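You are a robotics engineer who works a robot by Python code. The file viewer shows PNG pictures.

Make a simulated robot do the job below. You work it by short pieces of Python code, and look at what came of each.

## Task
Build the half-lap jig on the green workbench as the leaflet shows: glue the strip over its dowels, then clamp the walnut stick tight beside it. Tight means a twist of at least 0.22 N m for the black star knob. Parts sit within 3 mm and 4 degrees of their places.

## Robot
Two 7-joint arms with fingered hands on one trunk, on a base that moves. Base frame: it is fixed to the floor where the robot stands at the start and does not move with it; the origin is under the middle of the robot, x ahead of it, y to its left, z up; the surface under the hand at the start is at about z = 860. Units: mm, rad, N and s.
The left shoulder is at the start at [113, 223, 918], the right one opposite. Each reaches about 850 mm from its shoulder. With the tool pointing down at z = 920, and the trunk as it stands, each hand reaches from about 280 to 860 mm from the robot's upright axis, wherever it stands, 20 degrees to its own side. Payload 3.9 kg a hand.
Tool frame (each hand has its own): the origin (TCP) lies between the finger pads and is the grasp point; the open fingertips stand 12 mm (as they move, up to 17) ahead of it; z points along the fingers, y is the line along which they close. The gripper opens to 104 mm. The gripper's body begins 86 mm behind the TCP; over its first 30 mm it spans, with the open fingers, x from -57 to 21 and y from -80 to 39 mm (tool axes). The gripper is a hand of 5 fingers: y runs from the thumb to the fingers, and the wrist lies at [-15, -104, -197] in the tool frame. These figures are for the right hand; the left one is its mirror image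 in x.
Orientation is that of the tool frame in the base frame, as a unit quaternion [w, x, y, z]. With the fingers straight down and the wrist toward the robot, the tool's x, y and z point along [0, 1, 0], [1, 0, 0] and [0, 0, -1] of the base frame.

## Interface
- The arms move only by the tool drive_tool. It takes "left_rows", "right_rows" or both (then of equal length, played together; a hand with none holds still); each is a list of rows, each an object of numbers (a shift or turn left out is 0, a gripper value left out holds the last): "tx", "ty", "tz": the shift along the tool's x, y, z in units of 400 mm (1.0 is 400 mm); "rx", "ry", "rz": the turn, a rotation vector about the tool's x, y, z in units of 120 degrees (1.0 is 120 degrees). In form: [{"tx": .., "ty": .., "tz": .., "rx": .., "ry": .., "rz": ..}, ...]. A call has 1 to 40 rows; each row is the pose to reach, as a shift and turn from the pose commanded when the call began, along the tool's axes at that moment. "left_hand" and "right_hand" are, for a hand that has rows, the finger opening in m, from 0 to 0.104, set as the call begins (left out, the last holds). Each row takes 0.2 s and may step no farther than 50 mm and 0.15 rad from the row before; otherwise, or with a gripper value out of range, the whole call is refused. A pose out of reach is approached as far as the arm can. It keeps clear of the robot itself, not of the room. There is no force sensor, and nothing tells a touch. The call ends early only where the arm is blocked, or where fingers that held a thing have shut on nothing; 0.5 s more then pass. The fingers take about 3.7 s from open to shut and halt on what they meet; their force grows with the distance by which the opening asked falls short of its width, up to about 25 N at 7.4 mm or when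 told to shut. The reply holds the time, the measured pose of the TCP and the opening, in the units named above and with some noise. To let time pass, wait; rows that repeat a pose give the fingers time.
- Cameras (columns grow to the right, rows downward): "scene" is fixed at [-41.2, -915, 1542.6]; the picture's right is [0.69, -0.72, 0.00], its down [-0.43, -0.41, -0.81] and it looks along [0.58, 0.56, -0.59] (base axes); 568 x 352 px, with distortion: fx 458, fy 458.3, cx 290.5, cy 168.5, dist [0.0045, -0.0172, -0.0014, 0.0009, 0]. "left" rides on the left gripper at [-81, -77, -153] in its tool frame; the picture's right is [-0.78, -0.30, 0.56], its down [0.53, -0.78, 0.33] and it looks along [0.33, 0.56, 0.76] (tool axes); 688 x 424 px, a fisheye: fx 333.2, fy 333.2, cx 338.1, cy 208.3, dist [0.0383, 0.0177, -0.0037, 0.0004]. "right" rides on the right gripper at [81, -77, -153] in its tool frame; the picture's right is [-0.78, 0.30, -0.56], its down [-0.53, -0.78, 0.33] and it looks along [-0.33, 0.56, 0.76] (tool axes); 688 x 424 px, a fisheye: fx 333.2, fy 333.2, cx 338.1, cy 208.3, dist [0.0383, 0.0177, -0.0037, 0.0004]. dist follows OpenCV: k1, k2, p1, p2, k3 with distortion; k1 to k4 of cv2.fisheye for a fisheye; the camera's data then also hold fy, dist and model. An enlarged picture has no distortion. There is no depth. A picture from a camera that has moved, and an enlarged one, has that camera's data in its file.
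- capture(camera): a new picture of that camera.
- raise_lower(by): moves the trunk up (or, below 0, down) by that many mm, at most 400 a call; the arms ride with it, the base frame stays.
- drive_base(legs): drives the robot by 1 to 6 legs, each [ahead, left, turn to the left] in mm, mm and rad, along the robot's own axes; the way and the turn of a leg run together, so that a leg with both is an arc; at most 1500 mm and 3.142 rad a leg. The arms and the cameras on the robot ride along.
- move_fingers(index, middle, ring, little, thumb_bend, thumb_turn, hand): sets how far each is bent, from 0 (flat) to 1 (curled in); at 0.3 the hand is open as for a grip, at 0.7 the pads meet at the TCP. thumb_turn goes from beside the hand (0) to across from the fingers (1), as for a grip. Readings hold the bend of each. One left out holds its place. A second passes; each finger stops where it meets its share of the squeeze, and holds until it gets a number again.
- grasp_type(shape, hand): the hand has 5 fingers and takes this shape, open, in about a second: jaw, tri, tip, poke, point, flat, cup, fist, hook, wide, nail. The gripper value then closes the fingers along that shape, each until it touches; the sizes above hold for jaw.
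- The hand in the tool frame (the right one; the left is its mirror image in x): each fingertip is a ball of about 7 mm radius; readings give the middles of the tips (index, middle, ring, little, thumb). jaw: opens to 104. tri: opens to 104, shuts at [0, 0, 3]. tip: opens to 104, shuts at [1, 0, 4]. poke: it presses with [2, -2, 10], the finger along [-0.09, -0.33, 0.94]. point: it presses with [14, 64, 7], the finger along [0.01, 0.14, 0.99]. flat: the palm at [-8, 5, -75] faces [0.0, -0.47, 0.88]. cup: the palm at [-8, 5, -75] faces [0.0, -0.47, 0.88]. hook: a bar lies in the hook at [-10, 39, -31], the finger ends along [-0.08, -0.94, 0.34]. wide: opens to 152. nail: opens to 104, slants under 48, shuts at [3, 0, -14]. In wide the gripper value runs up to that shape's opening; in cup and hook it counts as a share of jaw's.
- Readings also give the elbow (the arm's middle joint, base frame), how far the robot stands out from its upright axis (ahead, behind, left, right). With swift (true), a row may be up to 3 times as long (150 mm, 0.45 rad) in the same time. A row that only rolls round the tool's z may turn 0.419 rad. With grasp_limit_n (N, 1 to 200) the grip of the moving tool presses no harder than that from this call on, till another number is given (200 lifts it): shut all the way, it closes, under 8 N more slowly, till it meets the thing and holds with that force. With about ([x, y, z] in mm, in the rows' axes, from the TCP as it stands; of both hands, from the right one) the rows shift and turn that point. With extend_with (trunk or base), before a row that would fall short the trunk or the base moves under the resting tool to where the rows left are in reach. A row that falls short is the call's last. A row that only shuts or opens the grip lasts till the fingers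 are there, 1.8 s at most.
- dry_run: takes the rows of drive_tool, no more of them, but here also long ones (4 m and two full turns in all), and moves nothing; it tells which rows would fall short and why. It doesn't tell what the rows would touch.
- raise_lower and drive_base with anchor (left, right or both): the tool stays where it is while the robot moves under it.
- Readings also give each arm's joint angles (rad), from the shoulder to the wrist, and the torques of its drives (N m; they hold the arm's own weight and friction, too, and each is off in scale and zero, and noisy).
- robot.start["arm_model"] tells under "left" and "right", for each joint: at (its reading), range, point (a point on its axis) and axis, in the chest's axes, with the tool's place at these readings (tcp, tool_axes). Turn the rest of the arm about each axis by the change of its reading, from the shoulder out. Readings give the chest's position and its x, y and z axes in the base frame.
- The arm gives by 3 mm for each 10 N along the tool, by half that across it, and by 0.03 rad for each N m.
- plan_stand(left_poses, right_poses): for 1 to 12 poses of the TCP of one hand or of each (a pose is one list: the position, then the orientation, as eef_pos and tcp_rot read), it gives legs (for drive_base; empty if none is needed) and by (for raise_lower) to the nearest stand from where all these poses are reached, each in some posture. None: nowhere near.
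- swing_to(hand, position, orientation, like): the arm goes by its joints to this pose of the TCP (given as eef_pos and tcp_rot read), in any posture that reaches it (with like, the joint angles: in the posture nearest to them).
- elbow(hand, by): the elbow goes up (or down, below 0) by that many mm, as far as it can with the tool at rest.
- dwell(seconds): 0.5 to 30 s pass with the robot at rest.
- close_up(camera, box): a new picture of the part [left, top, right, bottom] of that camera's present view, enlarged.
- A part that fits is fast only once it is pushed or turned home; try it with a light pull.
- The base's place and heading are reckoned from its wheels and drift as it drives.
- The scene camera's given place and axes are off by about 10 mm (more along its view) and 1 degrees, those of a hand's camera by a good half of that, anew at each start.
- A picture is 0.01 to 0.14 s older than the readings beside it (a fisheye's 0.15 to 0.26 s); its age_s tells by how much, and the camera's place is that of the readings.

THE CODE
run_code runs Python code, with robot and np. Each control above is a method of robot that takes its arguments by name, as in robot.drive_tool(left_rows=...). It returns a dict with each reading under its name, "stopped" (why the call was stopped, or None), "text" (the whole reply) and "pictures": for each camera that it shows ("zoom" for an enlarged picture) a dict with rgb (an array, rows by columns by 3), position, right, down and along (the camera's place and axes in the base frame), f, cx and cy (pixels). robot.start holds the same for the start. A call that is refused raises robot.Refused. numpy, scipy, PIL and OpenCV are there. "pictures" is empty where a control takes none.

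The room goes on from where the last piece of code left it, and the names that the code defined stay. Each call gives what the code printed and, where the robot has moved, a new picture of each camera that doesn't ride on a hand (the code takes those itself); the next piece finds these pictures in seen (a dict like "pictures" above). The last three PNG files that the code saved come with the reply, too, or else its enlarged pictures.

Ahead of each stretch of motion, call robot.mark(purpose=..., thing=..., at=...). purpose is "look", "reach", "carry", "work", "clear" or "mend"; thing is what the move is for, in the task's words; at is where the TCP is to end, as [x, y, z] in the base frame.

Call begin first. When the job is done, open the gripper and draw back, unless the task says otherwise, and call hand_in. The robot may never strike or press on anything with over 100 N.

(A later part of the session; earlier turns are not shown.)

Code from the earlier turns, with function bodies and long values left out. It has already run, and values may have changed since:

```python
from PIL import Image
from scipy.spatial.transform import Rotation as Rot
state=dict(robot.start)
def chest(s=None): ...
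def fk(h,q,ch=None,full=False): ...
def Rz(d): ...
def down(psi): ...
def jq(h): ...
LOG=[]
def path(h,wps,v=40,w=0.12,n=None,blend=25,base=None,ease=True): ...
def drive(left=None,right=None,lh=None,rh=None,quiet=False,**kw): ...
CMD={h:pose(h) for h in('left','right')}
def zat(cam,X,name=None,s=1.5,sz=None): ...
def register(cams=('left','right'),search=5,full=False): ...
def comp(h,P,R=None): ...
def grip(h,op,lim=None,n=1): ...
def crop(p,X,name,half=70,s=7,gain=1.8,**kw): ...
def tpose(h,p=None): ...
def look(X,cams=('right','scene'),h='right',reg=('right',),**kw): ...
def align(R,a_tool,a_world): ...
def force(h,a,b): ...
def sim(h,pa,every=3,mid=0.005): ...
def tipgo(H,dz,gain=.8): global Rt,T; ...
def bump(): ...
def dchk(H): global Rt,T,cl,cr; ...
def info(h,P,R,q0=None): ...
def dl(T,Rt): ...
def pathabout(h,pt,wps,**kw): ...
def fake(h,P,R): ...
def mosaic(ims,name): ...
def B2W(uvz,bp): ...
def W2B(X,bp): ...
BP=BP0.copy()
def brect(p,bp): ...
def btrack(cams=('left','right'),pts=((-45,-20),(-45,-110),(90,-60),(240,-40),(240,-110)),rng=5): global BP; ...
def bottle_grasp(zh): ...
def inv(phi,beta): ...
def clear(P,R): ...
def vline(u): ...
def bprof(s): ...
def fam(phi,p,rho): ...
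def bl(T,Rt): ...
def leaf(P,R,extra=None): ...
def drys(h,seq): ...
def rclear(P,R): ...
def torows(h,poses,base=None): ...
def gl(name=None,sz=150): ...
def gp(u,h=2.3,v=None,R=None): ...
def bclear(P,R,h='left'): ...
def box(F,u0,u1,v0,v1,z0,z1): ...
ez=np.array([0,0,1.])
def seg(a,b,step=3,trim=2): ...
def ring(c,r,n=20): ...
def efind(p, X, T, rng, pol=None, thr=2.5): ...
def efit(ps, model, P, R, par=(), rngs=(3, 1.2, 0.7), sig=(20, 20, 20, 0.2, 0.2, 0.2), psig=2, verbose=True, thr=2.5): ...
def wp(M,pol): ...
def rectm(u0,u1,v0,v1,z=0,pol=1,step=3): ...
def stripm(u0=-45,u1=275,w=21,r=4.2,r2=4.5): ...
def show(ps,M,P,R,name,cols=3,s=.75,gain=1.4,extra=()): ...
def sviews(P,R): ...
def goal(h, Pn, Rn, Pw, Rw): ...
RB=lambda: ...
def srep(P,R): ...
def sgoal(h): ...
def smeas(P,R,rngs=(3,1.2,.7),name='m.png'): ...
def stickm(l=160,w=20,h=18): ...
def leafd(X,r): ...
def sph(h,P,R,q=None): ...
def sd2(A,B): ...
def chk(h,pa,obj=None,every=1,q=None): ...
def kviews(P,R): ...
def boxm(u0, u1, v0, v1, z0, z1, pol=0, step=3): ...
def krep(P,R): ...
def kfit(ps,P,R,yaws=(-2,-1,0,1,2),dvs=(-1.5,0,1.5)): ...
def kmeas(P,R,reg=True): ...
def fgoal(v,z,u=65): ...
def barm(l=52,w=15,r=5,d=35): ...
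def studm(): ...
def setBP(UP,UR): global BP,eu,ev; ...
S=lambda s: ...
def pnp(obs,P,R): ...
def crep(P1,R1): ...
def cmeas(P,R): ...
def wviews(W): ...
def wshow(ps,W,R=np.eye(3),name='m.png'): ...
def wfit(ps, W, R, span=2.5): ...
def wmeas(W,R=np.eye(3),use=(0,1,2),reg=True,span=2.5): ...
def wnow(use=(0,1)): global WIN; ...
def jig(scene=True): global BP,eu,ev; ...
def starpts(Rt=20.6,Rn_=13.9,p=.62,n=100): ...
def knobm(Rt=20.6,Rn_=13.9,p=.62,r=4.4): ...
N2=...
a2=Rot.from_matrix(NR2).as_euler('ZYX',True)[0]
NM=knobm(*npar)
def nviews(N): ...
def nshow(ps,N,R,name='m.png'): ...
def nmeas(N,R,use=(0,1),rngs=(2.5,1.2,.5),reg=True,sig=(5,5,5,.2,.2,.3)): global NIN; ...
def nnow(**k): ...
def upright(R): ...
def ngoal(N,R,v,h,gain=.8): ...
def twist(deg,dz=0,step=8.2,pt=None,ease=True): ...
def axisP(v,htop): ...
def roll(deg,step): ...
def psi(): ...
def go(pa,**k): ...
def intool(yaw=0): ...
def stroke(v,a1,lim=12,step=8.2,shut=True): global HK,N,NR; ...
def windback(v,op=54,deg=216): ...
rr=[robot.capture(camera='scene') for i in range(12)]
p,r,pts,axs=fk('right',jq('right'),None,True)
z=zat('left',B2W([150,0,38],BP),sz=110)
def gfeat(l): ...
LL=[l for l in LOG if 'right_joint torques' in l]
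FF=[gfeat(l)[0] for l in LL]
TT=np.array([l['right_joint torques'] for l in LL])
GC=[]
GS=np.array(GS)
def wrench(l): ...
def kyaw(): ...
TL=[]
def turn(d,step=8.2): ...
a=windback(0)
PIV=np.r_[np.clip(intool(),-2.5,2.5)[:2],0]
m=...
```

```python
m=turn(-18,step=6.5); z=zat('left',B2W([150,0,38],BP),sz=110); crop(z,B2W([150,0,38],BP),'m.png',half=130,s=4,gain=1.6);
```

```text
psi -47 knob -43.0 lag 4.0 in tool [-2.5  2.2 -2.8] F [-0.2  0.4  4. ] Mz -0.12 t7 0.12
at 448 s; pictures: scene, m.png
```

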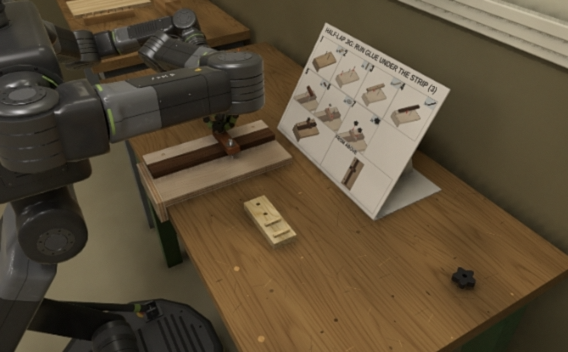

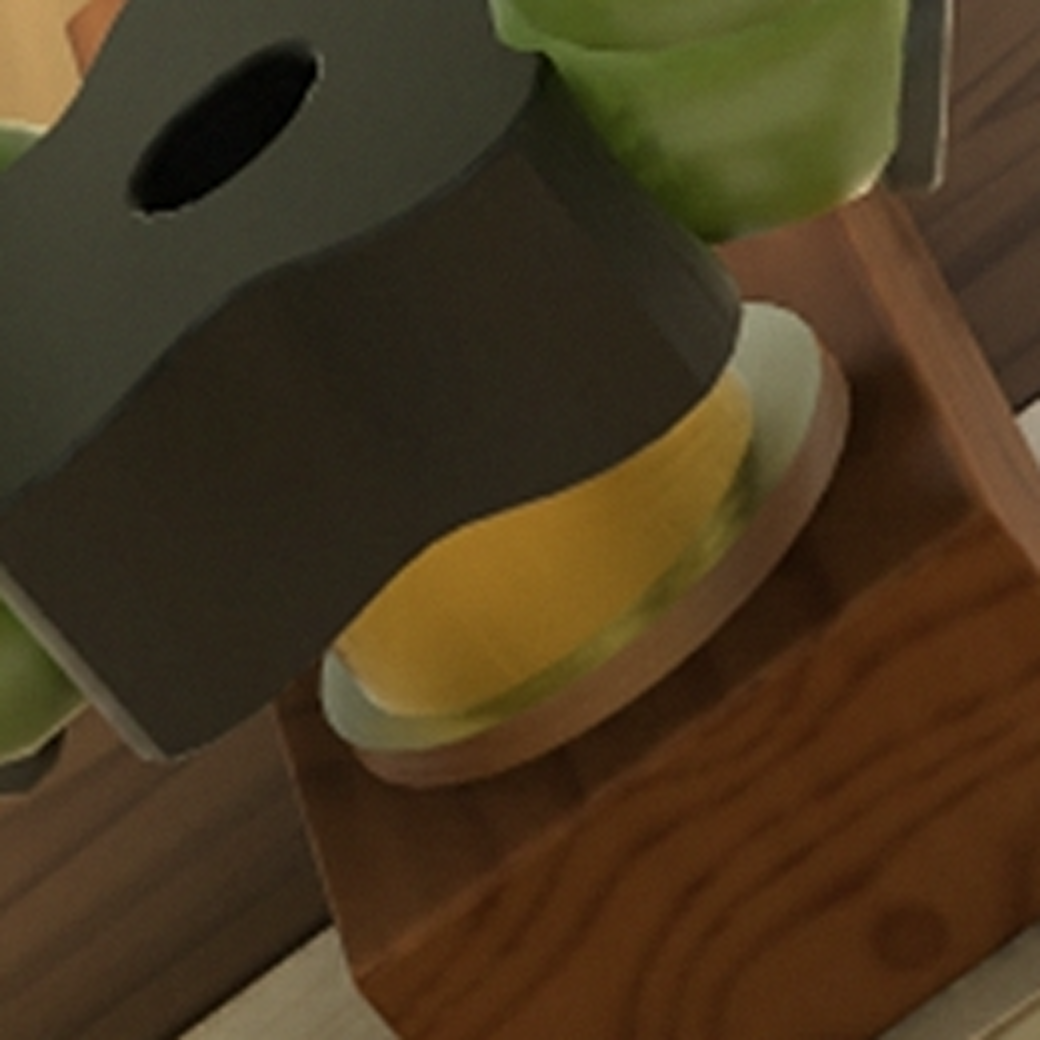

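```python
NR=Rz(-43.0); HK=35.6
a=windback(0,deg=144); print(wrench(LOG[-1])[0].round(2)); drive(right=[CMD['right']],rh=0,grasp_limit_n=25,quiet=True); PIV=np.r_[np.clip(intool(),-2.5,2.5)[:2],0]; print(a,wrench(LOG[-1])[0].round(2),state['right_fingertips'])
m=turn(-20,step=7)
while m>-.42 and TL[-1][2]<14 and psi()>0: m=turn(-14,step=7)
print(state['right_fingertips'])
register(); jig(); N,NR=nmeas(B2W([150,0,58.1],BP),Rz(psi()+TL[-1][2]),use=(0,1),reg=False)
```

```text
[-0.17  0.48 -0.24  0.02 -0.02 -0.04]
efit n [104] med 0.04 in 0.81 d [0.1  0.48 0.74] [ 0.14 -0.06 -0.9 ] par []
in tool [ 0.5  0.1 -4. ] yaw -0.9
101.5 [ 0.15 -1.13  0.27  0.03  0.01 -0.03] [[9.4, 21.3, 3.9], [-8.7, 20.7, 4.3], [-24.8, -6.7, -59.7], [-36.5, -7.6, -66.1], [1.1, -20.2, 3.0]]
psi 82 knob 90.6 lag 9.1 in tool [-1.3  1.4 -3.8] F [ 2.5  2.6 -0.5] Mz -0.22 t7 0.09
psi 68 knob 78.4 lag 10.9 in tool [-2.5  2.2 -2.9] F [2.3 0.6 1.2] Mz -0.23 t7 0.11
psi 54 knob 67.0 lag 13.5 in tool [-2.3  2.7 -2.7] F [ 3.1 -1.8  1.6] Mz -0.30 t7 0.11
psi 40 knob 54.7 lag 15.2 in tool [-1.4  2.8 -2.9] F [ 2.7 -4.2  1.6] Mz -0.47 t7 0.17
[[9.8, 20.1, 3.9], [-9.8, 19.5, 2.9], [-25.2, -5.8, -66.5], [-37.2, -4.7, -70.3], [-4.3, -18.3, 2.0]]
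[16, 0, 2, 18, 2, 1, 0, 2, 0, 0, 0, 0]
('left', 459.2) 41 med 0.09 bad 0 vs tcp [ 0.8 -0.6 -0.9] vs cam [ 0.3  0.5 -0.4] [-0.6 -0.2 -0.1]
efit n [107, 87, 57, 124, 3, 4] med 0.04 in 0.97 d [0.2  0.39 0.02] [-0.    0.02 -0.08] par []
efit n [98, 71] med 0.11 in 0.82 d [ 0.12  0.32 -0.25] [ 1.34  0.18 -4.07] par []
knob top in board [149.73   0.21  57.85] bottom [149.22   0.31  35.86] ypr [50.7  0.2  1.3] axis [ 0.023 -0.005  1.   ] in tool [-1.7  1.6 -4.3] yaw vs tool 10.5
at 459 s; pictures: scene, m.png
```

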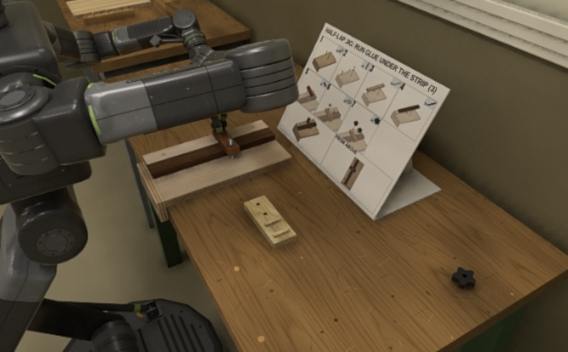

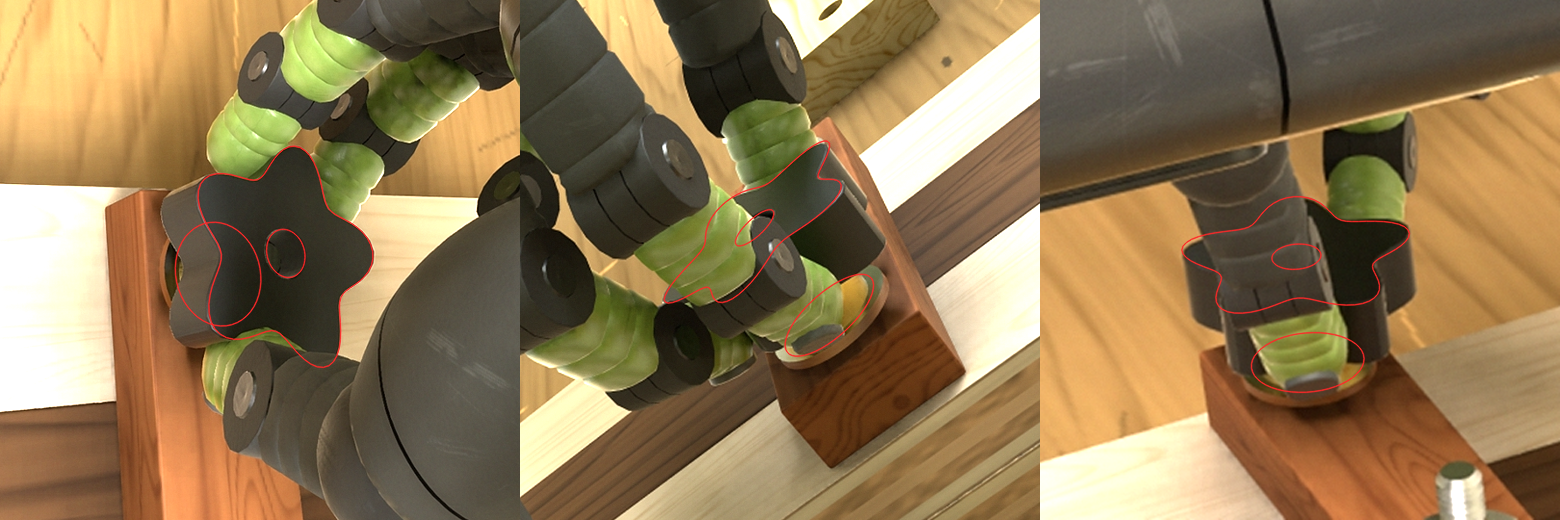

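```python
for k in range(3):
    m=turn(-7,step=3.6)
    if TL[-1][2]>21: break
print(state['right_fingertips'])
for l in LOG[-9:]:
    f,J=gfeat(l); d=np.array(l['right_joint torques'])-[f[j]@GC[j] for j in range(7)]; w,s=wrench(l); print(d.round(2),'res',(d-J.T@w).round(2),w.round(2),round(s,2))
register(); jig(); N,NR=nmeas(B2W([150,0,58.0],BP),Rz(psi()+TL[-1][2]),use=(0,1),reg=False)
```

```text
psi 32 knob 46.8 lag 14.3 in tool [-2.1  1.5 -3.5] F [ 3.1 -3.1  1.8] Mz -0.52 t7 0.28
psi 26 knob 39.7 lag 14.2 in tool [-1.9  1.1 -3.6] F [ 4.5 -0.4  0.8] Mz -0.66 t7 0.46
psi 18 knob 33.5 lag 15.0 in tool [-1.9  0.5 -3.6] F [ 3.5 -1.   1.5] Mz -0.70 t7 0.51
[[9.2, 20.1, 4.4], [-9.3, 18.1, 3.1], [-25.2, -5.8, -66.5], [-37.2, -4.7, -70.3], [-5.4, -19.0, 1.6]]
[-0.41  0.44  0.14  0.65  0.04  0.11  0.02] res [-0.25  0.64  0.14  0.55 -0.02  0.03 -0.  ] [-0.17  0.48 -0.24  0.02 -0.02 -0.04] 0.06
[-0.35  1.    0.2  -0.44 -0.07 -0.09  0.  ] res [-0.56  0.43  0.26 -0.16  0.03  0.   -0.02] [ 0.15 -1.13  0.27  0.03  0.01 -0.03] 0.06
[ 0.35 -0.24  0.64 -0.38 -0.13  0.81  0.12] res [ 0.09  0.24 -0.12  0.32 -0.02  0.02  0.  ] [ 2.55  2.56 -0.54  0.   -0.02 -0.22] 0.07
[ 1.25  0.7   0.61 -0.8  -0.19  0.53  0.14] res [ 0.26  0.27 -0.36  0.3  -0.02  0.04  0.  ] [ 2.34  0.62  1.18  0.01 -0.02 -0.23] 0.07
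[ 1.03  2.61  0.45 -1.87 -0.38 -0.12  0.14] res [-0.48  0.97 -0.06  0.13 -0.    0.06 -0.  ] [ 3.08 -1.78  1.64  0.04 -0.   -0.3 ] 0.07
[ 1.19  2.7   0.16 -2.22 -0.45 -1.08  0.2 ] res [-0.44  0.01  0.35  0.17 -0.03 -0.03  0.  ] [ 2.67 -4.16  1.63 -0.01 -0.01 -0.47] 0.06
[ 1.71  2.92 -0.01 -2.06 -0.52 -0.89  0.31] res [ 0.02  0.51 -0.28  0.31 -0.05  0.03  0.02] [ 3.06 -3.14  1.79  0.02 -0.02 -0.52] 0.06
[ 1.13  1.34  0.83 -1.94 -0.73 -0.7   0.49] res [-0.4  -0.29  0.05  0.62 -0.09 -0.06  0.02] [ 4.49 -0.37  0.82 -0.03 -0.05 -0.66] 0.06
[ 1.25  2.14  0.75 -2.04 -0.54 -0.71  0.54] res [-0.26  0.38  0.01  0.21 -0.03  0.01  0.01] [ 3.48 -0.98  1.46  0.01 -0.01 -0.7 ] 0.06
[18, 1, 2, 20, 2, 1, 2, 2, 8, 5, 1, 4, 1]
('left', 462.0) 48 med 0.08 bad 0 vs tcp [ 0.1  0.3 -0. ] vs cam [ 0.3  0.6 -0.5] [-0.5  0.1 -0.1]
('right', 462.0) 19 med 0.06 bad 0 vs tcp [ 0.   0.5 -0.1] vs cam [0.4 0.6 0.4] [-0.4  0.9  1.9]
efit n [108, 87, 58, 125, 74, 48] med 0.05 in 0.98 d [-0.49  2.06  0.02] [-0.01  0.   -1.5 ] par []
efit n [92, 96] med 0.09 in 0.86 d [ 0.03  0.12 -0.06] [ 0.1  -0.2   0.13] par []
knob top in board [149.92   0.1   57.94] bottom [149.94   0.18  35.94] ypr [33.6 -0.2  0.1] axis [-0.001 -0.004  1.   ] in tool [-1.5  0.1 -4.2] yaw vs tool 13.9
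at 462 s; pictures: scene, m.png
```

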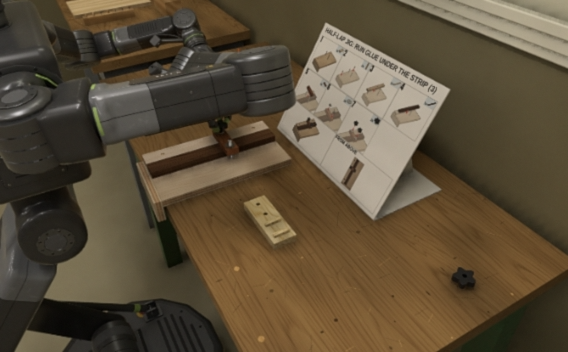

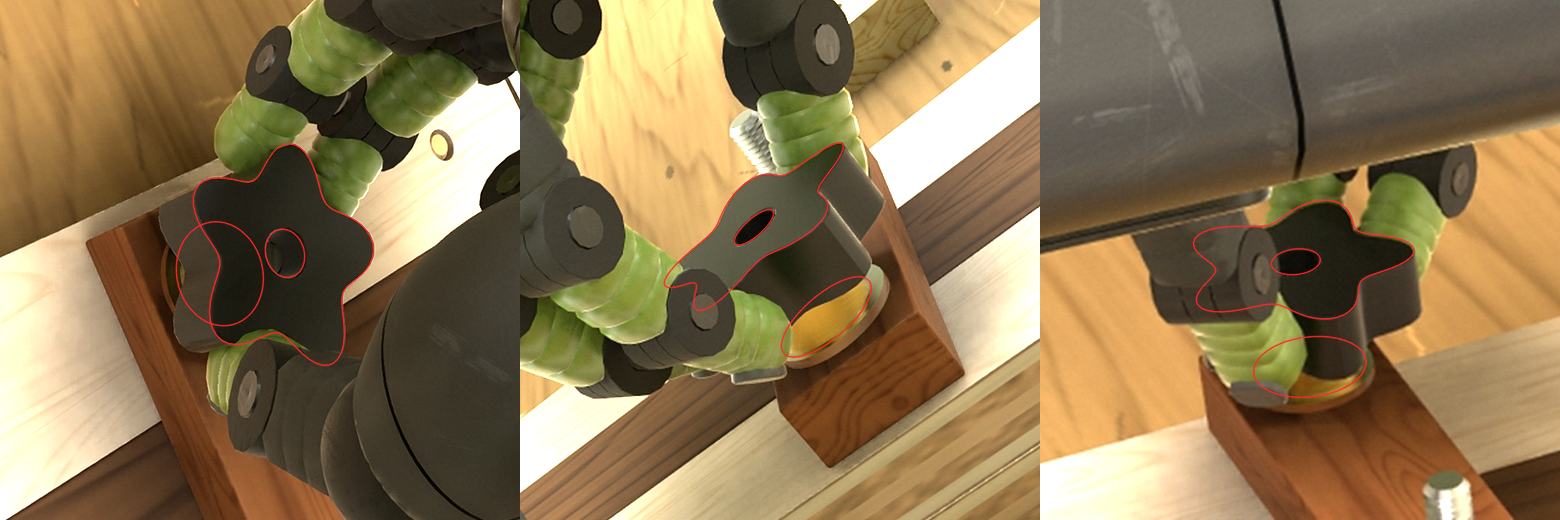

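```python
P0,R0=CMD['right']; K1=(N.copy(),NR.copy(),BP.copy())
robot.mark(purpose='clear',thing='black star knob',at=[float(v) for v in P0+[0,0,40]])
grip('right',57)
N,NR=nmeas(N,NR,use=(0,1,2)); jig(); K1=(N.copy(),NR.copy(),BP.copy())
for a in(a2,a2-72):
    Rg2=down(a); pa=path('right',[(P0+[0,0,42],R0),(N2+[0,40,85],Rg2),(N2+[0,0,45],Rg2),(N2+[0,0,20],Rg2)],v=38,blend=22); q=chk('right',pa+[(N2-[0,0,3],Rg2)],every=6); print(a,drys('right',pa+[(N2-[0,0,3],Rg2)]))
```

```text
right at [ 565.3 -107.   932.2] err [ 0.3 -0.1  0.1] rot [ 0.006 -0.002 -0.005] open 56.6 q [ 1.667  0.262 -1.885  2.007  0.838 -1.054  1.389] t 463.7
[[9.0, 35.7, 4.2], [-9.3, 35.6, 3.8], [-24.6, -6.7, -55.9], [-36.3, -6.7, -63.5], [0.5, -37.9, 2.8]]
[7, 21, 0, 2, 2, 1, 2, 8, 3, 0, 4]
('left', 463.7) 35 med 0.05 bad 0 vs tcp [-0.6  1.   0.6] vs cam [ 0.3  0.4 -0.4] [-0.4  0.4 -0.3]
('right', 463.7) 15 med 0.04 bad 1 vs tcp [ 0.2  0.8 -0.7] vs cam [-0.1 -0.6  1.3] [0.2 0.9 0.5]
efit n [101, 117, 103] med 0.11 in 0.92 d [-0.21 -0.02  0.02] [-0.07  0.18  0.92] par []
knob top in board [149.82  -0.08  57.96] bottom [149.82  -0.07  35.96] ypr [34.5 -0.   0. ] axis [-0.    -0.001  1.   ] in tool [-0.2 -0.8 -4.3] yaw vs tool 16.2
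efit n [104, 86, 61, 125, 73, 68] med 0.06 in 0.94 d [-0.05 -0.06  0.03] [-0.01  0.01 -0.05] par []
0 [ 565. -107.  936.] q [ 1.67  0.27 -1.87  2.01  0.86 -1.06  1.37] e 0.0 elb 1219 | bot 225 arm 376 leaf 136 other 71 stud 13
6 [ 565. -231.  973.] q [ 1.73  0.69 -1.83  2.08  1.1  -0.87  0.84] e 0.0 elb 1232 | bot 318 arm 468 leaf 122 other 191 stud 63
12 [ 566. -453.  970.] q [ 1.63  1.09 -1.73  1.69  1.87 -0.85 -0.5 ] e 0.0 elb 1205 | bot 507 arm 645 leaf 63 other 399 stud 247
18 [ 567. -674.  967.] q [ 1.5   0.78 -1.48  0.4   2.17 -1.53 -1.6 ] e 0.0 elb 1180 | bot 711 arm 763 leaf 94 other 612 stud 454
24 [ 567. -762.  902.] q [ 1.33  0.79 -1.15  0.3   1.91 -1.47 -1.79] e 62.9 elb 1147 | bot 793 arm 761 leaf 159 other 611 stud 446
25 [ 567. -762.  879.] q [ 1.28  0.78 -1.09  0.3   1.88 -1.44 -1.81] e 65.9 elb 1136 | bot 793 arm 757 leaf 159 other 607 stud 440
52.55707624457525 right hand would fall short: row 20, 21, 22, 23, 24, 25, 26 (row 20: the arm is stretched; short by 25.0 mm and 0.017 rad; no clear posture reaches the last pose from here; it
0 [ 565. -107.  936.] q [ 1.67  0.27 -1.87  2.01  0.86 -1.06  1.37] e 0.0 elb 1219 | bot 225 arm 376 leaf 136 other 71 stud 13
6 [ 565. -231.  973.] q [ 1.71  0.64 -1.81  2.12  0.96 -1.06  1.19] e 0.0 elb 1229 | bot 323 arm 459 leaf 124 other 199 stud 65
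12 [ 566. -453.  970.] q [ 1.68  1.11 -1.79  1.95  1.13 -0.91  0.75] e 0.0 elb 1211 | bot 526 arm 606 leaf 72 other 393 stud 259
18 [ 567. -674.  967.] q [ 1.59  1.19 -1.68  1.37  1.47 -0.82  0.21] e 0.0 elb 1199 | bot 688 arm 770 leaf 113 other 573 stud 420
24 [ 567. -762.  902.] q [ 1.36  1.04 -1.54  0.88  1.72 -0.73 -0.2 ] e 0.0 elb 1161 | bot 750 arm 819 leaf 169 other 640 stud 475
25 [ 567. -762.  879.] q [ 1.3   1.02 -1.52  0.84  1.74 -0.69 -0.24] e 0.0 elb 1149 | bot 746 arm 813 leaf 161 other 638 stud 469
-19.44292375542475 every row is in reach
at 464 s; pictures: scene, m.png
```

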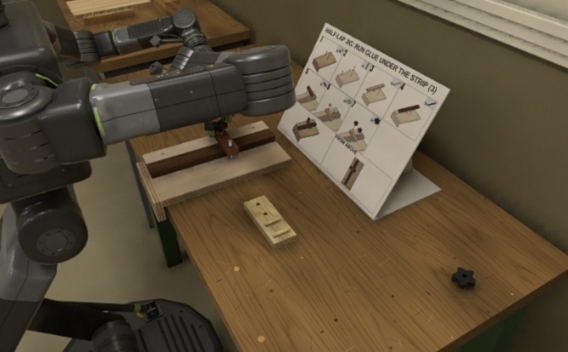

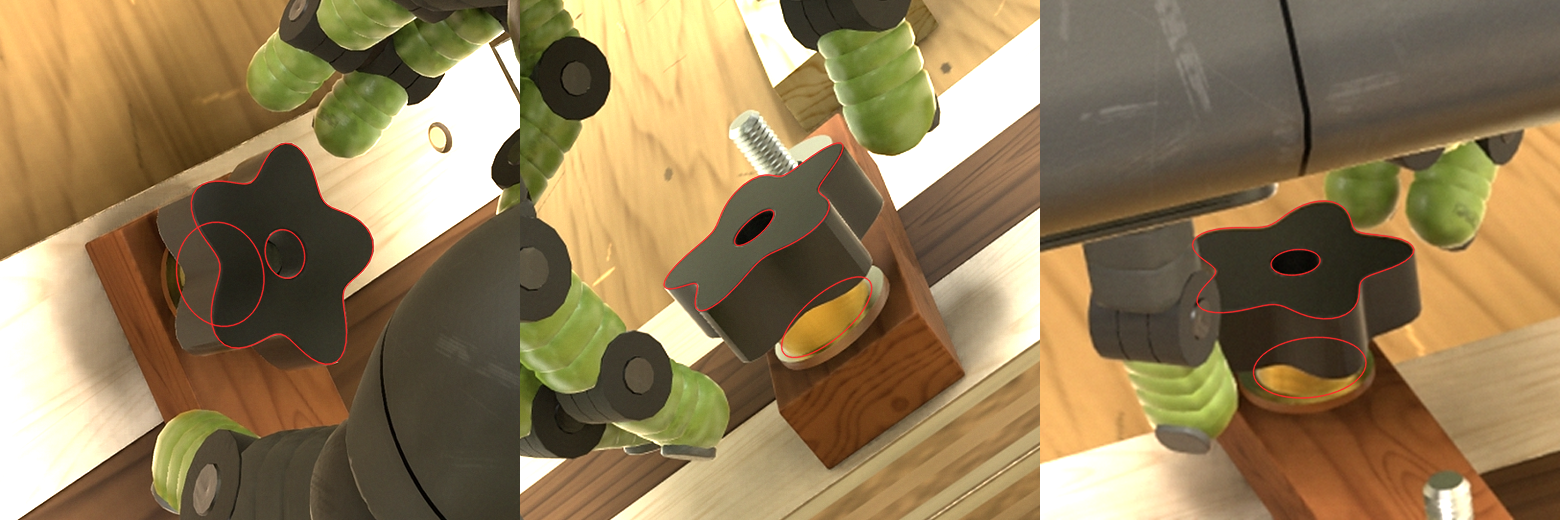

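```python
Rg2=down(a2-72); G2=N2+Rg2@[0,.8,3.0]
robot.mark(purpose='reach',thing='black star knob',at=[float(v) for v in G2])
pa=path('right',[(P0+[0,0,42],R0),([525,-520,972],down(-8)),(G2+[-5,25,75],Rg2),(G2+[0,-1,45],Rg2),(G2+[0,-1,22],Rg2)],v=38,blend=30)
print(min(leafd(*(lambda S:(S[:,:3],S[:,3]))(sph('right',*p))) for p in pa))
go(pa+[pa[-1]],grasp_limit_n=12)
register(); ps=nviews(N2); N2,NR2,_=efit([ps[0],ps[2]],lambda:NM,N2,Rz(a2-72),sig=(3,3,.3,1e-4,1e-4,.1),rngs=(2,1,.4),thr=.8); print(N2,Rg2.T@(tpose('right')[0]-N2))
G2=N2+Rg2@[0,.8,3.2]; Pc,_=comp('right',G2); pa=path('right',[(Pc+[0,0,12],Rg2),(Pc,Rg2)],n=5,blend=3); go(pa+[pa[-1]]); register(); print(Rg2.T@(tpose('right')[0]-G2))
N,NR=nmeas(N2,NR2,use=(0,2),reg=False,sig=(3,3,.3,1e-3,1e-3,.1))
```

```text
76.18575758815311
right at [ 567.7 -764.   900.6] err [ 0.1 -0.7 -0.1] rot [ 0.002 -0.003  0.003] open 56.7 q [ 1.52   1.037 -1.862  0.899  1.909 -0.634 -0.223] t 469.9
[24, 7, 2, 23, 2, 2, 8, 5, 1, 0, 1, 4, 1, 2, 0, 2]
('left', 469.9) 73 med 0.10 bad 1 vs tcp [-0.1  2.   1.2] vs cam [0.  0.2 0.4] [0.4 0.  0.2]
('right', 469.9) 11 med 0.03 bad 2 vs tcp [-1.  -0.1 -0.7] vs cam [-1.2 -0.9  0.6] [ 0.5 -0.  -1.1]
efit n [118, 107] med 0.04 in 1.00 d [ 0.07  0.02 -0.09] [0.   0.   0.03] par []
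[ 566.933 -762.073  881.628] [ -2.024   0.498 -18.317]
right at [ 567.  -763.2  878.2] err [-1.6 -1.7 -1. ] rot [ 0.001 -0.002  0.003] open 56.7 q [ 1.506  1.018 -1.916  0.878  1.977 -0.583 -0.257] t 471.1
[20, 7, 2, 22, 2, 2, 4, 5, 2, 2, 2, 0, 0, 1, 4, 0]
('left', 471.1) 64 med 0.11 bad 1 vs tcp [-0.4  1.8  0.2] vs cam [-0.1  0.1 -0.7] [ 1.   0.9 -0. ]
('right', 471.1) 11 med 0.05 bad 0 vs tcp [0.6 1.7 1.3] vs cam [-1.1 -0.2  1.9] [ 1.1 -0.9 -0.1]
[ 0.789 -0.395 -1.051]
efit n [118, 111] med 0.04 in 0.96 d [-0.01 -0.01  0.01] [0.02 0.04 0.04] par []
knob top in board [ 375.94 -615.01    3.84] bottom [ 375.93 -615.    -18.16] ypr [-19.4   0.    0. ] axis [ 0.001 -0.     1.   ] in tool [-0.8 -0.4 -2.2] yaw vs tool -0.1
at 471 s; pictures: scene, m.png
```

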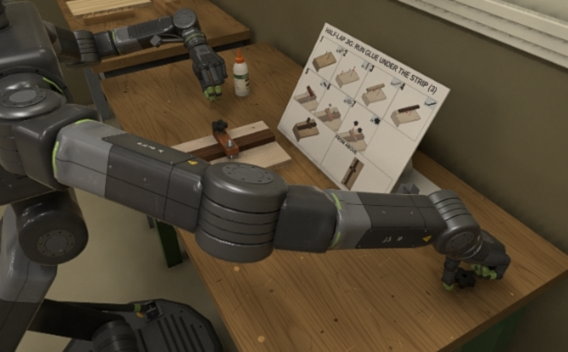

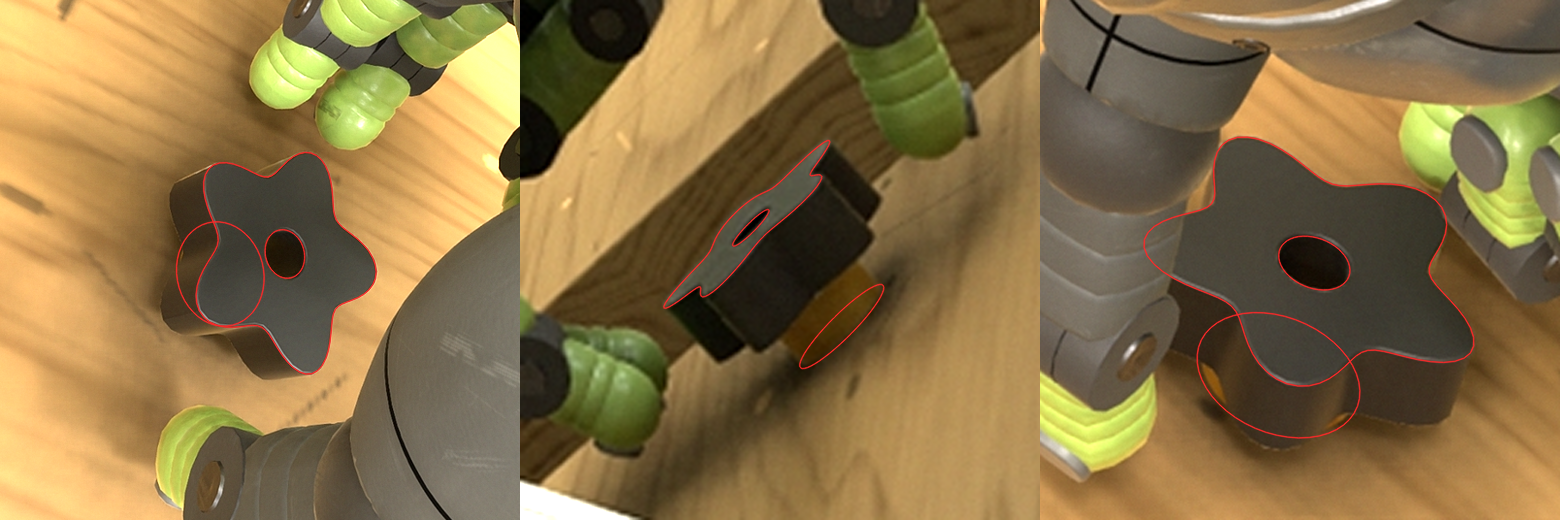

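```python
grip('right',0,12); N,NR=nmeas(N,NR,use=(0,1,2))
P0,R0=CMD['right']; Rt=down(170); Pt=B2W([150,-70,52.2+22+5],BP)-Rt@NIN[0]-[0.3,.8,0]
pa=path('right',[(P0+[-5,5,60],R0),([490,-560,975],down(25)),([490,-330,980],down(105)),(Pt+[0,0,18],Rt),(Pt,Rt)],v=32,w=.13,blend=30); print(len(pa))
pc=[(Pt-[0,0,20],down(a)) for a in np.arange(170,-47,-24.)]; chk('right',pa+pc,every=3); print(drys('right',pa[::2]+pc))
```

```text
right at [ 566.8 -763.3  878.2] err [-1.8 -1.8 -1. ] rot [ 0.001 -0.002  0.001] open 25.8 q [ 1.504  1.018 -1.916  0.878  1.977 -0.583 -0.255] t 473.2
[[9.6, 16.4, 4.5], [-8.8, 18.2, 3.6], [-25.1, -7.4, -61.0], [-35.6, -7.2, -67.0], [0.8, -23.3, 2.9]]
[24, 8, 2, 23, 2, 2, 8, 5, 2, 0, 2, 0, 2, 1, 4, 0]
('left', 473.2) 74 med 0.09 bad 1 vs tcp [-0.   1.8  1.2] vs cam [0.2 0.2 0.4] [0.4 0.2 0.1]
('right', 473.2) 11 med 0.06 bad 0 vs tcp [-0.   1.4  0.5] vs cam [-1.7 -0.6  1.2] [ 1.3 -0.5 -0.2]
efit n [111, 114, 87] med 0.13 in 0.79 d [-2.77 -0.05  0.53] [ 0.13  0.81 -2.74] par []
knob top in board [ 373.17 -615.09    4.38] bottom [ 372.85 -615.03  -17.62] ypr [-22.1   0.9   0.1] axis [ 0.015 -0.003  1.   ] in tool [-0.1 -2.6 -3.5] yaw vs tool -2.8
36
0 [ 568. -761.  881.] q [ 1.49  1.01 -1.88  0.87  1.95 -0.6  -0.25] e 0.0 elb 1174 | bot 746 arm 815 leaf 160 other 634 stud 469
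3 [ 566. -758.  914.] q [ 1.54  1.06 -1.83  0.95  1.83 -0.67 -0.16] e 0.0 elb 1185 | bot 748 arm 823 leaf 173 other 636 stud 475
6 [ 547. -713.  947.] q [ 1.59  1.2  -1.76  1.21  1.76 -0.76 -0.19] e 0.0 elb 1196 | bot 737 arm 818 leaf 149 other 617 stud 456
9 [ 514. -625.  963.] q [ 1.58  1.33 -1.68  1.54  1.81 -0.84 -0.39] e 0.0 elb 1196 | bot 695 arm 789 leaf 103 other 584 stud 423
12 [ 490. -543.  975.] q [ 1.55  1.37 -1.61  1.73  1.91 -0.94 -0.62] e 0.0 elb 1195 | bot 622 arm 754 leaf 109 other 505 stud 334
15 [ 490. -479.  977.] q [ 1.51  1.27 -1.55  1.76  2.03 -1.07 -0.89] e 0.0 elb 1191 | bot 564 arm 708 leaf 124 other 437 stud 265
18 [ 490. -416.  978.] q [ 1.48  1.13 -1.51  1.77  2.08 -1.21 -1.1 ] e 0.0 elb 1183 | bot 501 arm 648 leaf 149 other 378 stud 205
21 [ 490. -352.  980.] q [ 1.47  0.94 -1.47  1.76  2.11 -1.36 -1.26] e 0.0 elb 1175 | bot 441 arm 575 leaf 179 other 303 stud 148
24 [ 501. -295.  978.] q [ 1.46  0.7  -1.46  1.66  2.12 -1.52 -1.45] e 0.0 elb 1168 | bot 395 arm 491 leaf 167 other 244 stud 91
27 [ 517. -241.  975.] q [ 1.48  0.44 -1.49  1.51  2.11 -1.68 -1.67] e 0.0 elb 1166 | bot 362 arm 402 leaf 151 other 200 stud 58
30 [ 532. -194.  973.] q [ 1.5   0.21 -1.53  1.35  2.09 -1.82 -1.91] e 0.0 elb 1171 | bot 310 arm 324 leaf 148 other 169 stud 44
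33 [ 538. -173.  962.] q [ 1.52  0.1  -1.58  1.27  2.07 -1.85 -2.04] e 0.0 elb 1174 | bot 273 arm 287 leaf 146 other 149 stud 31
36 [ 538. -173.  934.] q [ 1.48  0.1  -1.63  1.25  2.05 -1.81 -2.08] e 0.0 elb 1162 | bot 261 arm 275 leaf 132 other 139 stud 15
39 [ 538. -173.  934.] q [ 1.45  0.49 -1.59  1.69  1.95 -1.08 -0.97] e 0.0 elb 1155 | bot 270 arm 391 leaf 162 other 114 stud 13
42 [ 538. -173.  934.] q [ 1.5   0.56 -1.71  2.14  0.86 -1.05  1.01] e 0.0 elb 1169 | bot 288 arm 435 leaf 140 other 137 stud 10
45 [ 538. -173.  934.] q [ 1.42  0.17 -1.64  1.99  0.87 -1.97  2.22] e 0.0 elb 1141 | bot 284 arm 366 leaf 149 other 122 stud 10
every row is in reach
at 473 s; pictures: scene, m.png
```

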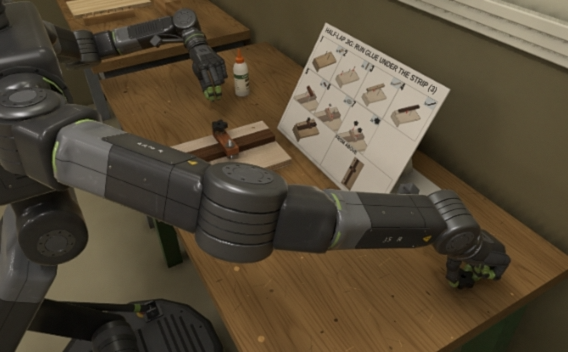

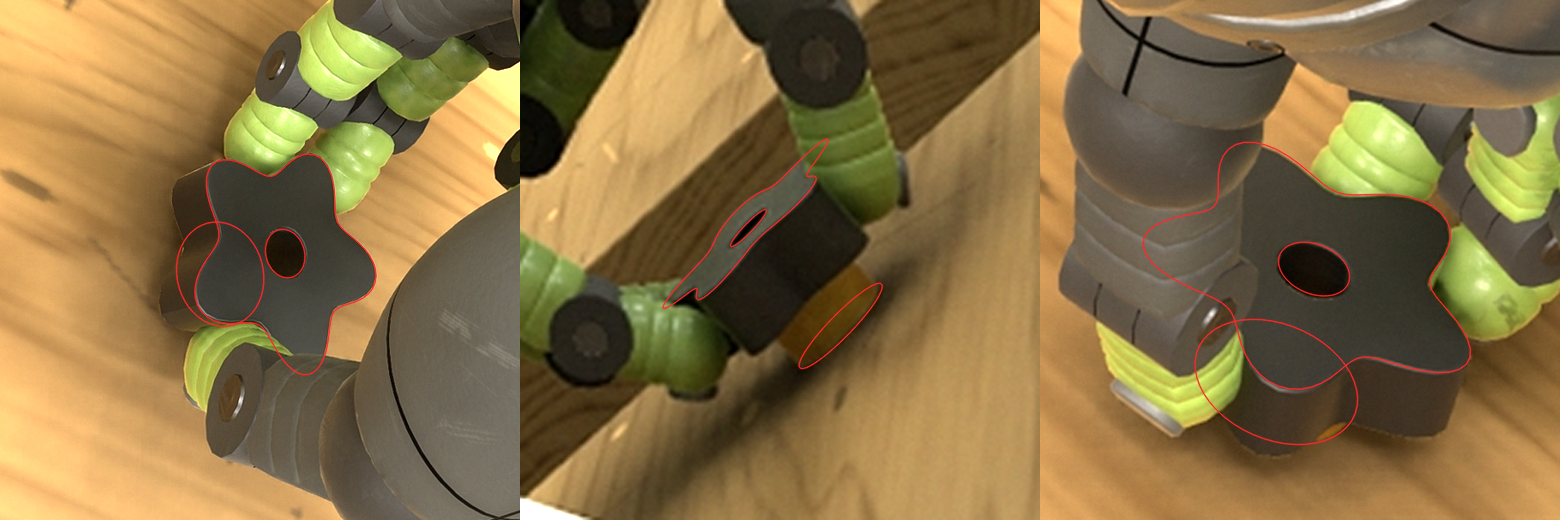

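```python
robot.mark(purpose='carry',thing='black star knob',at=[float(v) for v in Pt-[0,0,16]])
go(pa+[pa[-1]]*2)
N,NR=nnow(); jig(); print(W2B(N-NR[:,2]*22,BP))
Pt,Rt=ngoal(N,NR,-70,53.6,.7); go([(Pt+[0,0,d],Rt) for d in(2.8,1.2,0,0,0)])
N,NR=nnow()
```

```text
right at [ 537.5 -173.6  952.7] err [-0.6 -0.5 -0.8] rot [-0.    -0.003 -0.005] open 26.0 q [ 1.597  0.103 -1.74   1.279  2.176 -1.744 -2.098] t 481.6
[21, 5, 2, 21, 2, 1, 5, 2, 8, 1, 3, 3, 5]
('left', 481.6) 59 med 0.09 bad 0 vs tcp [ 1.   1.  -0.1] vs cam [-0.5  0.8  0.2] [ 0.6 -0.4  0.4]
('right', 481.6) 20 med 0.05 bad 0 vs tcp [1.5 2.3 0.8] vs cam [0.4 1.6 0.1] [-1.2  1.1 -0.3]
efit n [109, 117] med 0.08 in 0.92 d [ 0.16 -0.22 -0.47] [ 0.49 -0.14  0.56] par []
knob top in board [150.01 -68.62  78.67] bottom [150.36 -68.78  56.67] ypr [167.5   0.9   0.6] axis [-0.016  0.008  1.   ] in tool [-0.4 -2.4 -3. ] yaw vs tool -2.2
efit n [102, 92, 64, 125, 27, 42] med 0.05 in 0.98 d [0.01 0.02 0.02] [-0.02 -0.01  0.08] par []
[150.26  -69.003  56.673]
right at [ 538.4 -174.2  950.4] err [ 0.5 -0.2 -0.1] rot [-0.002 -0.001  0.006] open 26.0 q [ 1.587  0.103 -1.738  1.265  2.178 -1.754 -2.121] t 482.7
[21, 5, 2, 21, 2, 1, 5, 2, 5, 1, 3, 3]
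('left', 482.7) 59 med 0.09 bad 0 vs tcp [ 1.  1. -0.] vs cam [-0.6  0.7  0.2] [ 0.6 -0.4  0.4]
('right', 482.7) 12 med 0.07 bad 0 vs tcp [-0.2  0.5  0.2] vs cam [-0.7  2.2  0.6] [-1.   0.4 -2. ]
efit n [109, 118] med 0.08 in 0.89 d [-0.06  0.09  0.12] [-0.02 -0.04  0.  ] par []
knob top in board [150.13 -71.48  75.93] bottom [150.12 -71.49  53.93] ypr [167.9  -0.    0. ] axis [0.001 0.    1.   ] in tool [-0.3 -2.5 -3.1] yaw vs tool -2.2
at 483 s; pictures: scene, m.png
```

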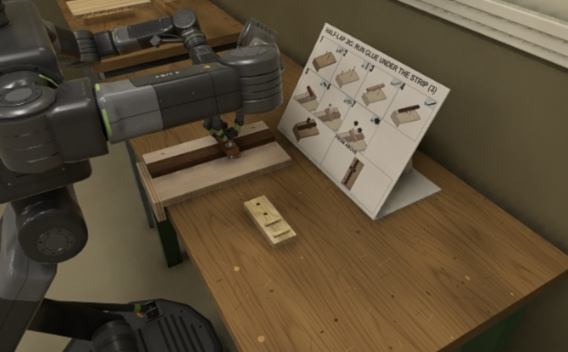

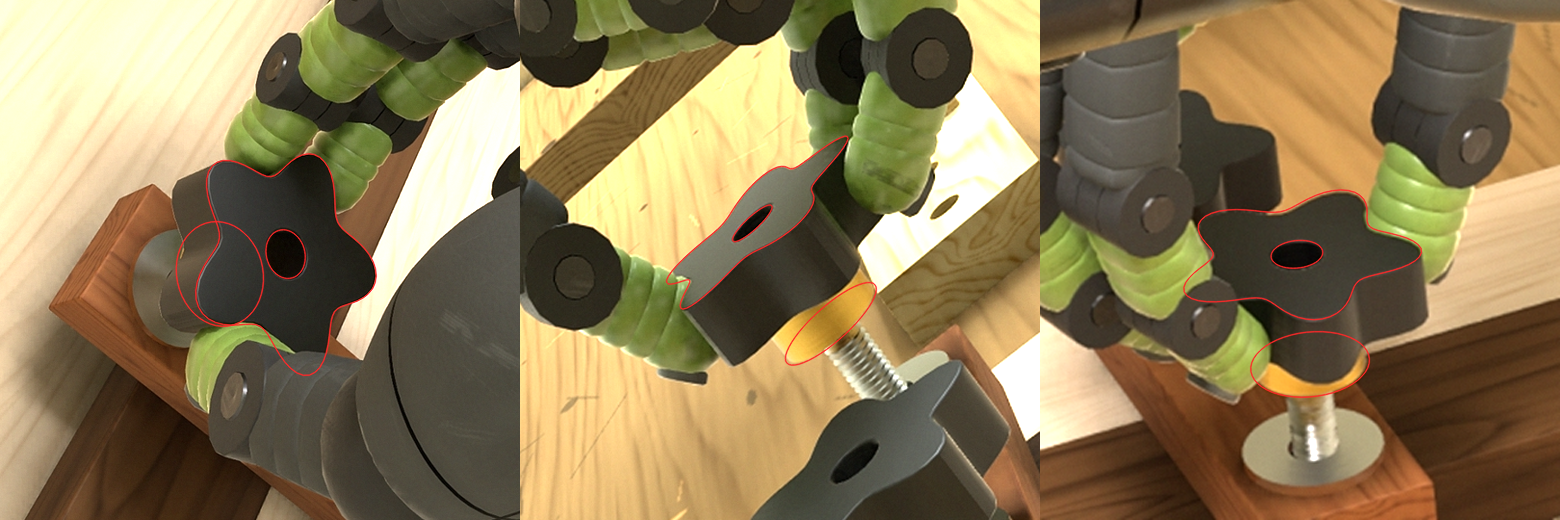

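```python
Pt,Rt=ngoal(N,NR,-70,47.5,.7); go([(Pt+[0,0,d],Rt) for d in(6.3,5.8,4.6,3,1.4,0,0)]); N,NR=nnow(); print(wrench(LOG[-1])[0].round(2))
if W2B(N,BP)[2]<71:
    Pt,Rt=ngoal(N,NR,-70,39.6,.4); go([(Pt+[0,0,d],CMD['right'][1]) for d in(6.5,4.2,2.2,.8,0,0)]); N,NR=nnow(); print(wrench(LOG[-1])[0].round(2))
```

```text
right at [ 537.4 -173.   943. ] err [-0.8 -0.  -1.1] rot [-0.002 -0.     0.006] open 26.1 q [ 1.573  0.098 -1.74   1.257  2.166 -1.747 -2.124] t 484.2
[18, 4, 2, 19, 2, 1, 4, 2, 6, 1, 2, 3]
('left', 484.2) 52 med 0.09 bad 0 vs tcp [ 1.1  1.  -0.2] vs cam [-0.4  0.8  0.2] [ 0.6 -0.4  0.3]
('right', 484.2) 12 med 0.07 bad 1 vs tcp [1.1 0.6 0.7] vs cam [ 1.3  0.3 -0.4] [-1.   0.3 -2.2]
efit n [108, 117] med 0.08 in 0.90 d [ 0.   -0.41  0.04] [ 0.07 -0.14  1.91] par []
knob top in board [149.91 -69.73  69.05] bottom [149.85 -69.77  47.05] ypr [169.9  -0.2   0.1] axis [0.003 0.002 1.   ] in tool [-0.7 -2.5 -3.2] yaw vs tool -0.3
[-0.6   0.36  0.25 -0.03 -0.02 -0.04]
right at [ 538.1 -174.3  937.8] err [-0.1 -1.2  1.2] rot [-0.001 -0.002  0.003] open 26.7 q [ 1.573  0.096 -1.763  1.255  2.171 -1.73  -2.138] t 485.5
[17, 2, 2, 19, 2, 1, 3, 2, 6, 3, 3, 0, 3]
('left', 485.5) 48 med 0.09 bad 0 vs tcp [ 1.   1.2 -0.1] vs cam [-0.5  0.9  0.2] [ 0.5 -0.4  0.4]
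('right', 485.5) 15 med 0.07 bad 0 vs tcp [ 0.2  1.8 -0.3] vs cam [-0.4 -0.4  1.2] [-1.1  0.9 -0.5]
efit n [108, 117] med 0.07 in 0.95 d [-0.07  0.12  0.38] [-0.09  0.12 -0.91] par []
knob top in board [149.8  -70.03  63.19] bottom [149.8  -69.99  41.19] ypr [169.    0.   -0.1] axis [ 0.    -0.002  1.   ] in tool [-0.6 -2.6 -3.5] yaw vs tool -1.2
[-0.93 -1.48 -4.01 -0.01  0.01  0.04]
at 486 s; pictures: scene, m.png
```

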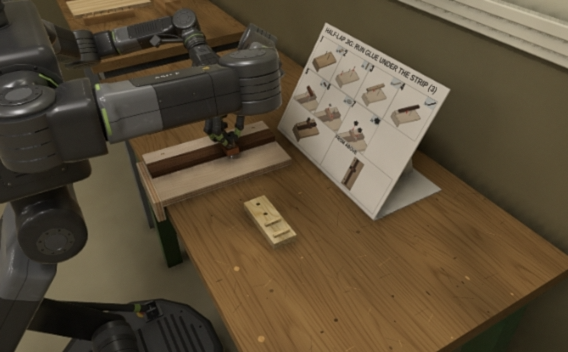

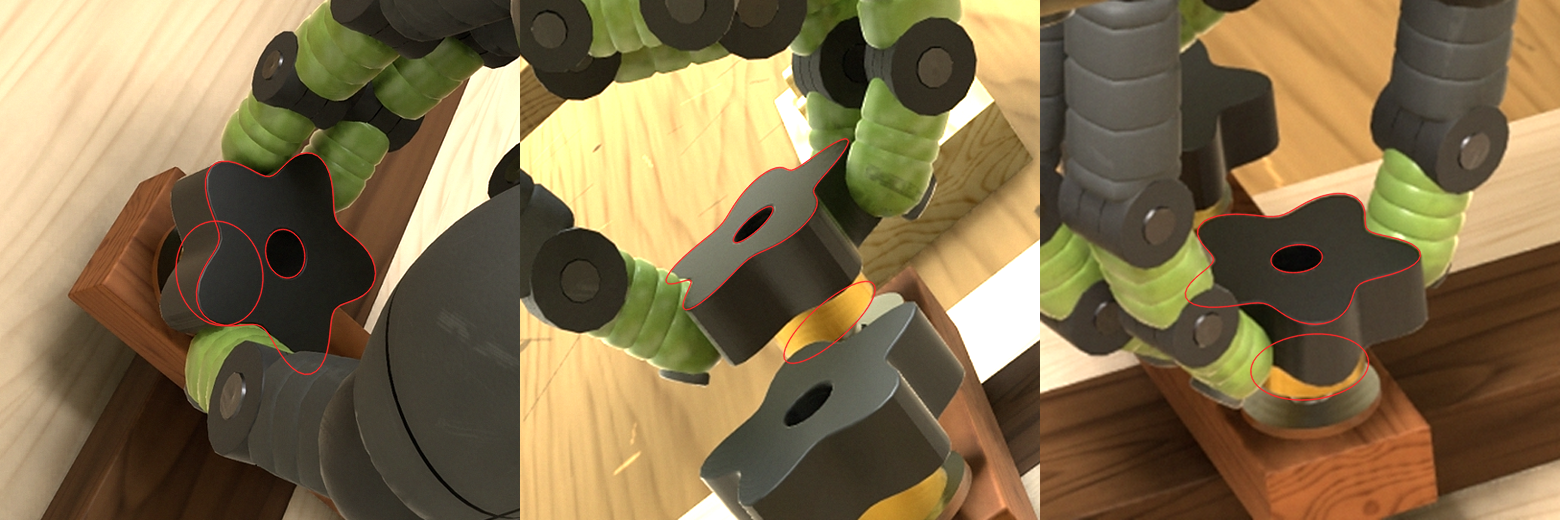

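```python
def windback(v,op=52,deg=216,bump=8):
    a0=psi(); yaw=Rot.from_matrix(NR).as_euler('ZYX',True)[0]; yaw=a0+(yaw-a0+36)%72-36; a1=yaw+deg+1.2
    drive(right=[CMD['right']],rh=op,quiet=True); Pa=axisP(v,HK+22)
    A=[a0+4]+list(np.linspace(a0+13,a1-13,int(np.ceil((a1-a0-26)/12.8))+1))+[a1-4,a1]
    mk=lambda A: [(Pa+[0,0,bump*min(1,1.5*np.sin(np.pi*(a-a0)/(a1-a0)))],down(a)) for a in A]
    try: go(mk(A),quiet=True)
    except robot.Refused as e:
        print('refused:',str(e)[:120]); go(mk(np.linspace(a0,a1,int(np.ceil((a1-a0)/8.4))+1)[1:]),quiet=True)
    return a1
robot.mark(purpose='work',thing='black star knob',at=[float(v) for v in CMD['right'][0]])
HK=41.25; stroke(-70,-46,shut=False); a=windback(-70); stroke(-70,-46)
def stickcheck(name='m2.png'):
    ps=[zat('left',B2W([-25,-25,18],BP),sz=110),zat('scene',B2W([-25,-30,18],BP),sz=50),zat('scene',B2W([255,-30,18],BP),sz=50)]
    KS=np.r_[wp(seg([-159,-20,-18],[159,-20,-18]),0),wp(seg([-159,-20,-18],[-159,20,-18],1.5),0),wp(seg([159,-20,0],[159,20,0],1.5),0)]
    a,b,_=efit(ps[1:],lambda:KS,B2W([115,-41.2,18],BP),RB(),sig=(5,5,.05,1e-4,1e-4,.03),rngs=(2,1,.6),thr=1.2); print('stick',W2B(a,BP).round(2),Rot.from_matrix(RB().T@b).as_euler('ZYX',True).round(2))
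    ims=[crop(p,B2W(X,BP),None,half=130,s=2,gain=1.6)['im'] for p,X in zip(ps,([-25,-25,18],[-25,-30,18],[255,-30,18]))]; Image.fromarray(np.hstack(ims)).save(name)
stickcheck()
```

```text
efit n [108] med 0.07 in 0.85 d [-2.49 -0.77 -0.05] [ 0.19  0.   -1.08] par []
in tool [-0.8 -2.5 -3.3] yaw -1.1
[19, 2, 2, 21, 2, 1, 3, 2, 0, 0, 0, 0]
('left', 491.7) 52 med 0.10 bad 0 vs tcp [0.8 1.  0.4] vs cam [-0.6  0.7  0.6] [ 0.6 -1.1  0.3]
efit n [106, 92, 62, 125, 18, 7] med 0.06 in 0.96 d [ 0.01 -0.    0.02] [-0.01  0.   -0.02] par []
efit n [104, 99, 93] med 0.13 in 0.82 d [ 0.08 -0.06  0.01] [0.02 0.32 1.08] par []
knob top in board [150.04 -70.09  62.51] bottom [149.93 -70.02  40.51] ypr [-44.9   0.3   0. ] axis [ 0.005 -0.003  1.   ] in tool [-0.9 -2.2 -4.3] yaw vs tool 1.1
HK 40.50 tcp err [0.3 0.3 0.2] tq [-0.07, -0.31, -0.01] t 491.7
refused: row 3 steps farther than a row can; nothing moved
efit n [108] med 0.06 in 0.88 d [ 1.56 -0.46 -0.09] [ 0.1   0.1  -2.15] par []
in tool [-0.5  1.6 -3.2] yaw -2.2
[19, 2, 2, 21, 2, 1, 3, 2, 2, 0, 1]
('left', 507.9) 52 med 0.09 bad 0 vs tcp [ 1.   1.  -0.1] vs cam [-0.5  0.7  0.1] [ 0.5 -0.4  0.2]
('right', 507.9) 3 med 0.02 bad 0 vs tcp [ 0.  -0.   0.1] vs cam [-0.9  0.3 -0.6] [-0.6  0.9  0.2]
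efit n [103, 93, 64, 125, 52, 93] med 0.05 in 1.00 d [-0.22  0.08  0.01] [-0.01  0.01 -0.04] par []
efit n [111, 109, 96] med 0.08 in 0.87 d [-0.14 -0.04  0.04] [ 0.29  0.3  -1.02] par []
knob top in board [149.85 -69.97  61.78] bottom [149.8  -69.82  39.78] ypr [-47.    0.3   0.3] axis [ 0.002 -0.007  1.   ] in tool [ 0.3  2.5 -4.1] yaw vs tool -1.1
HK 39.74 tcp err [ 0.4  0.8 -1.1] tq [0.22, -0.79, -0.13] t 507.9
efit n [46, 40] med 0.03 in 1.00 d [ 0.17  0.53 -0.09] [-0.    0.   -0.06] par []
stick [115.17 -40.67  17.91] [-0.06  0.   -0.  ]
at 508 s; pictures: scene, m.png, m2.png
```

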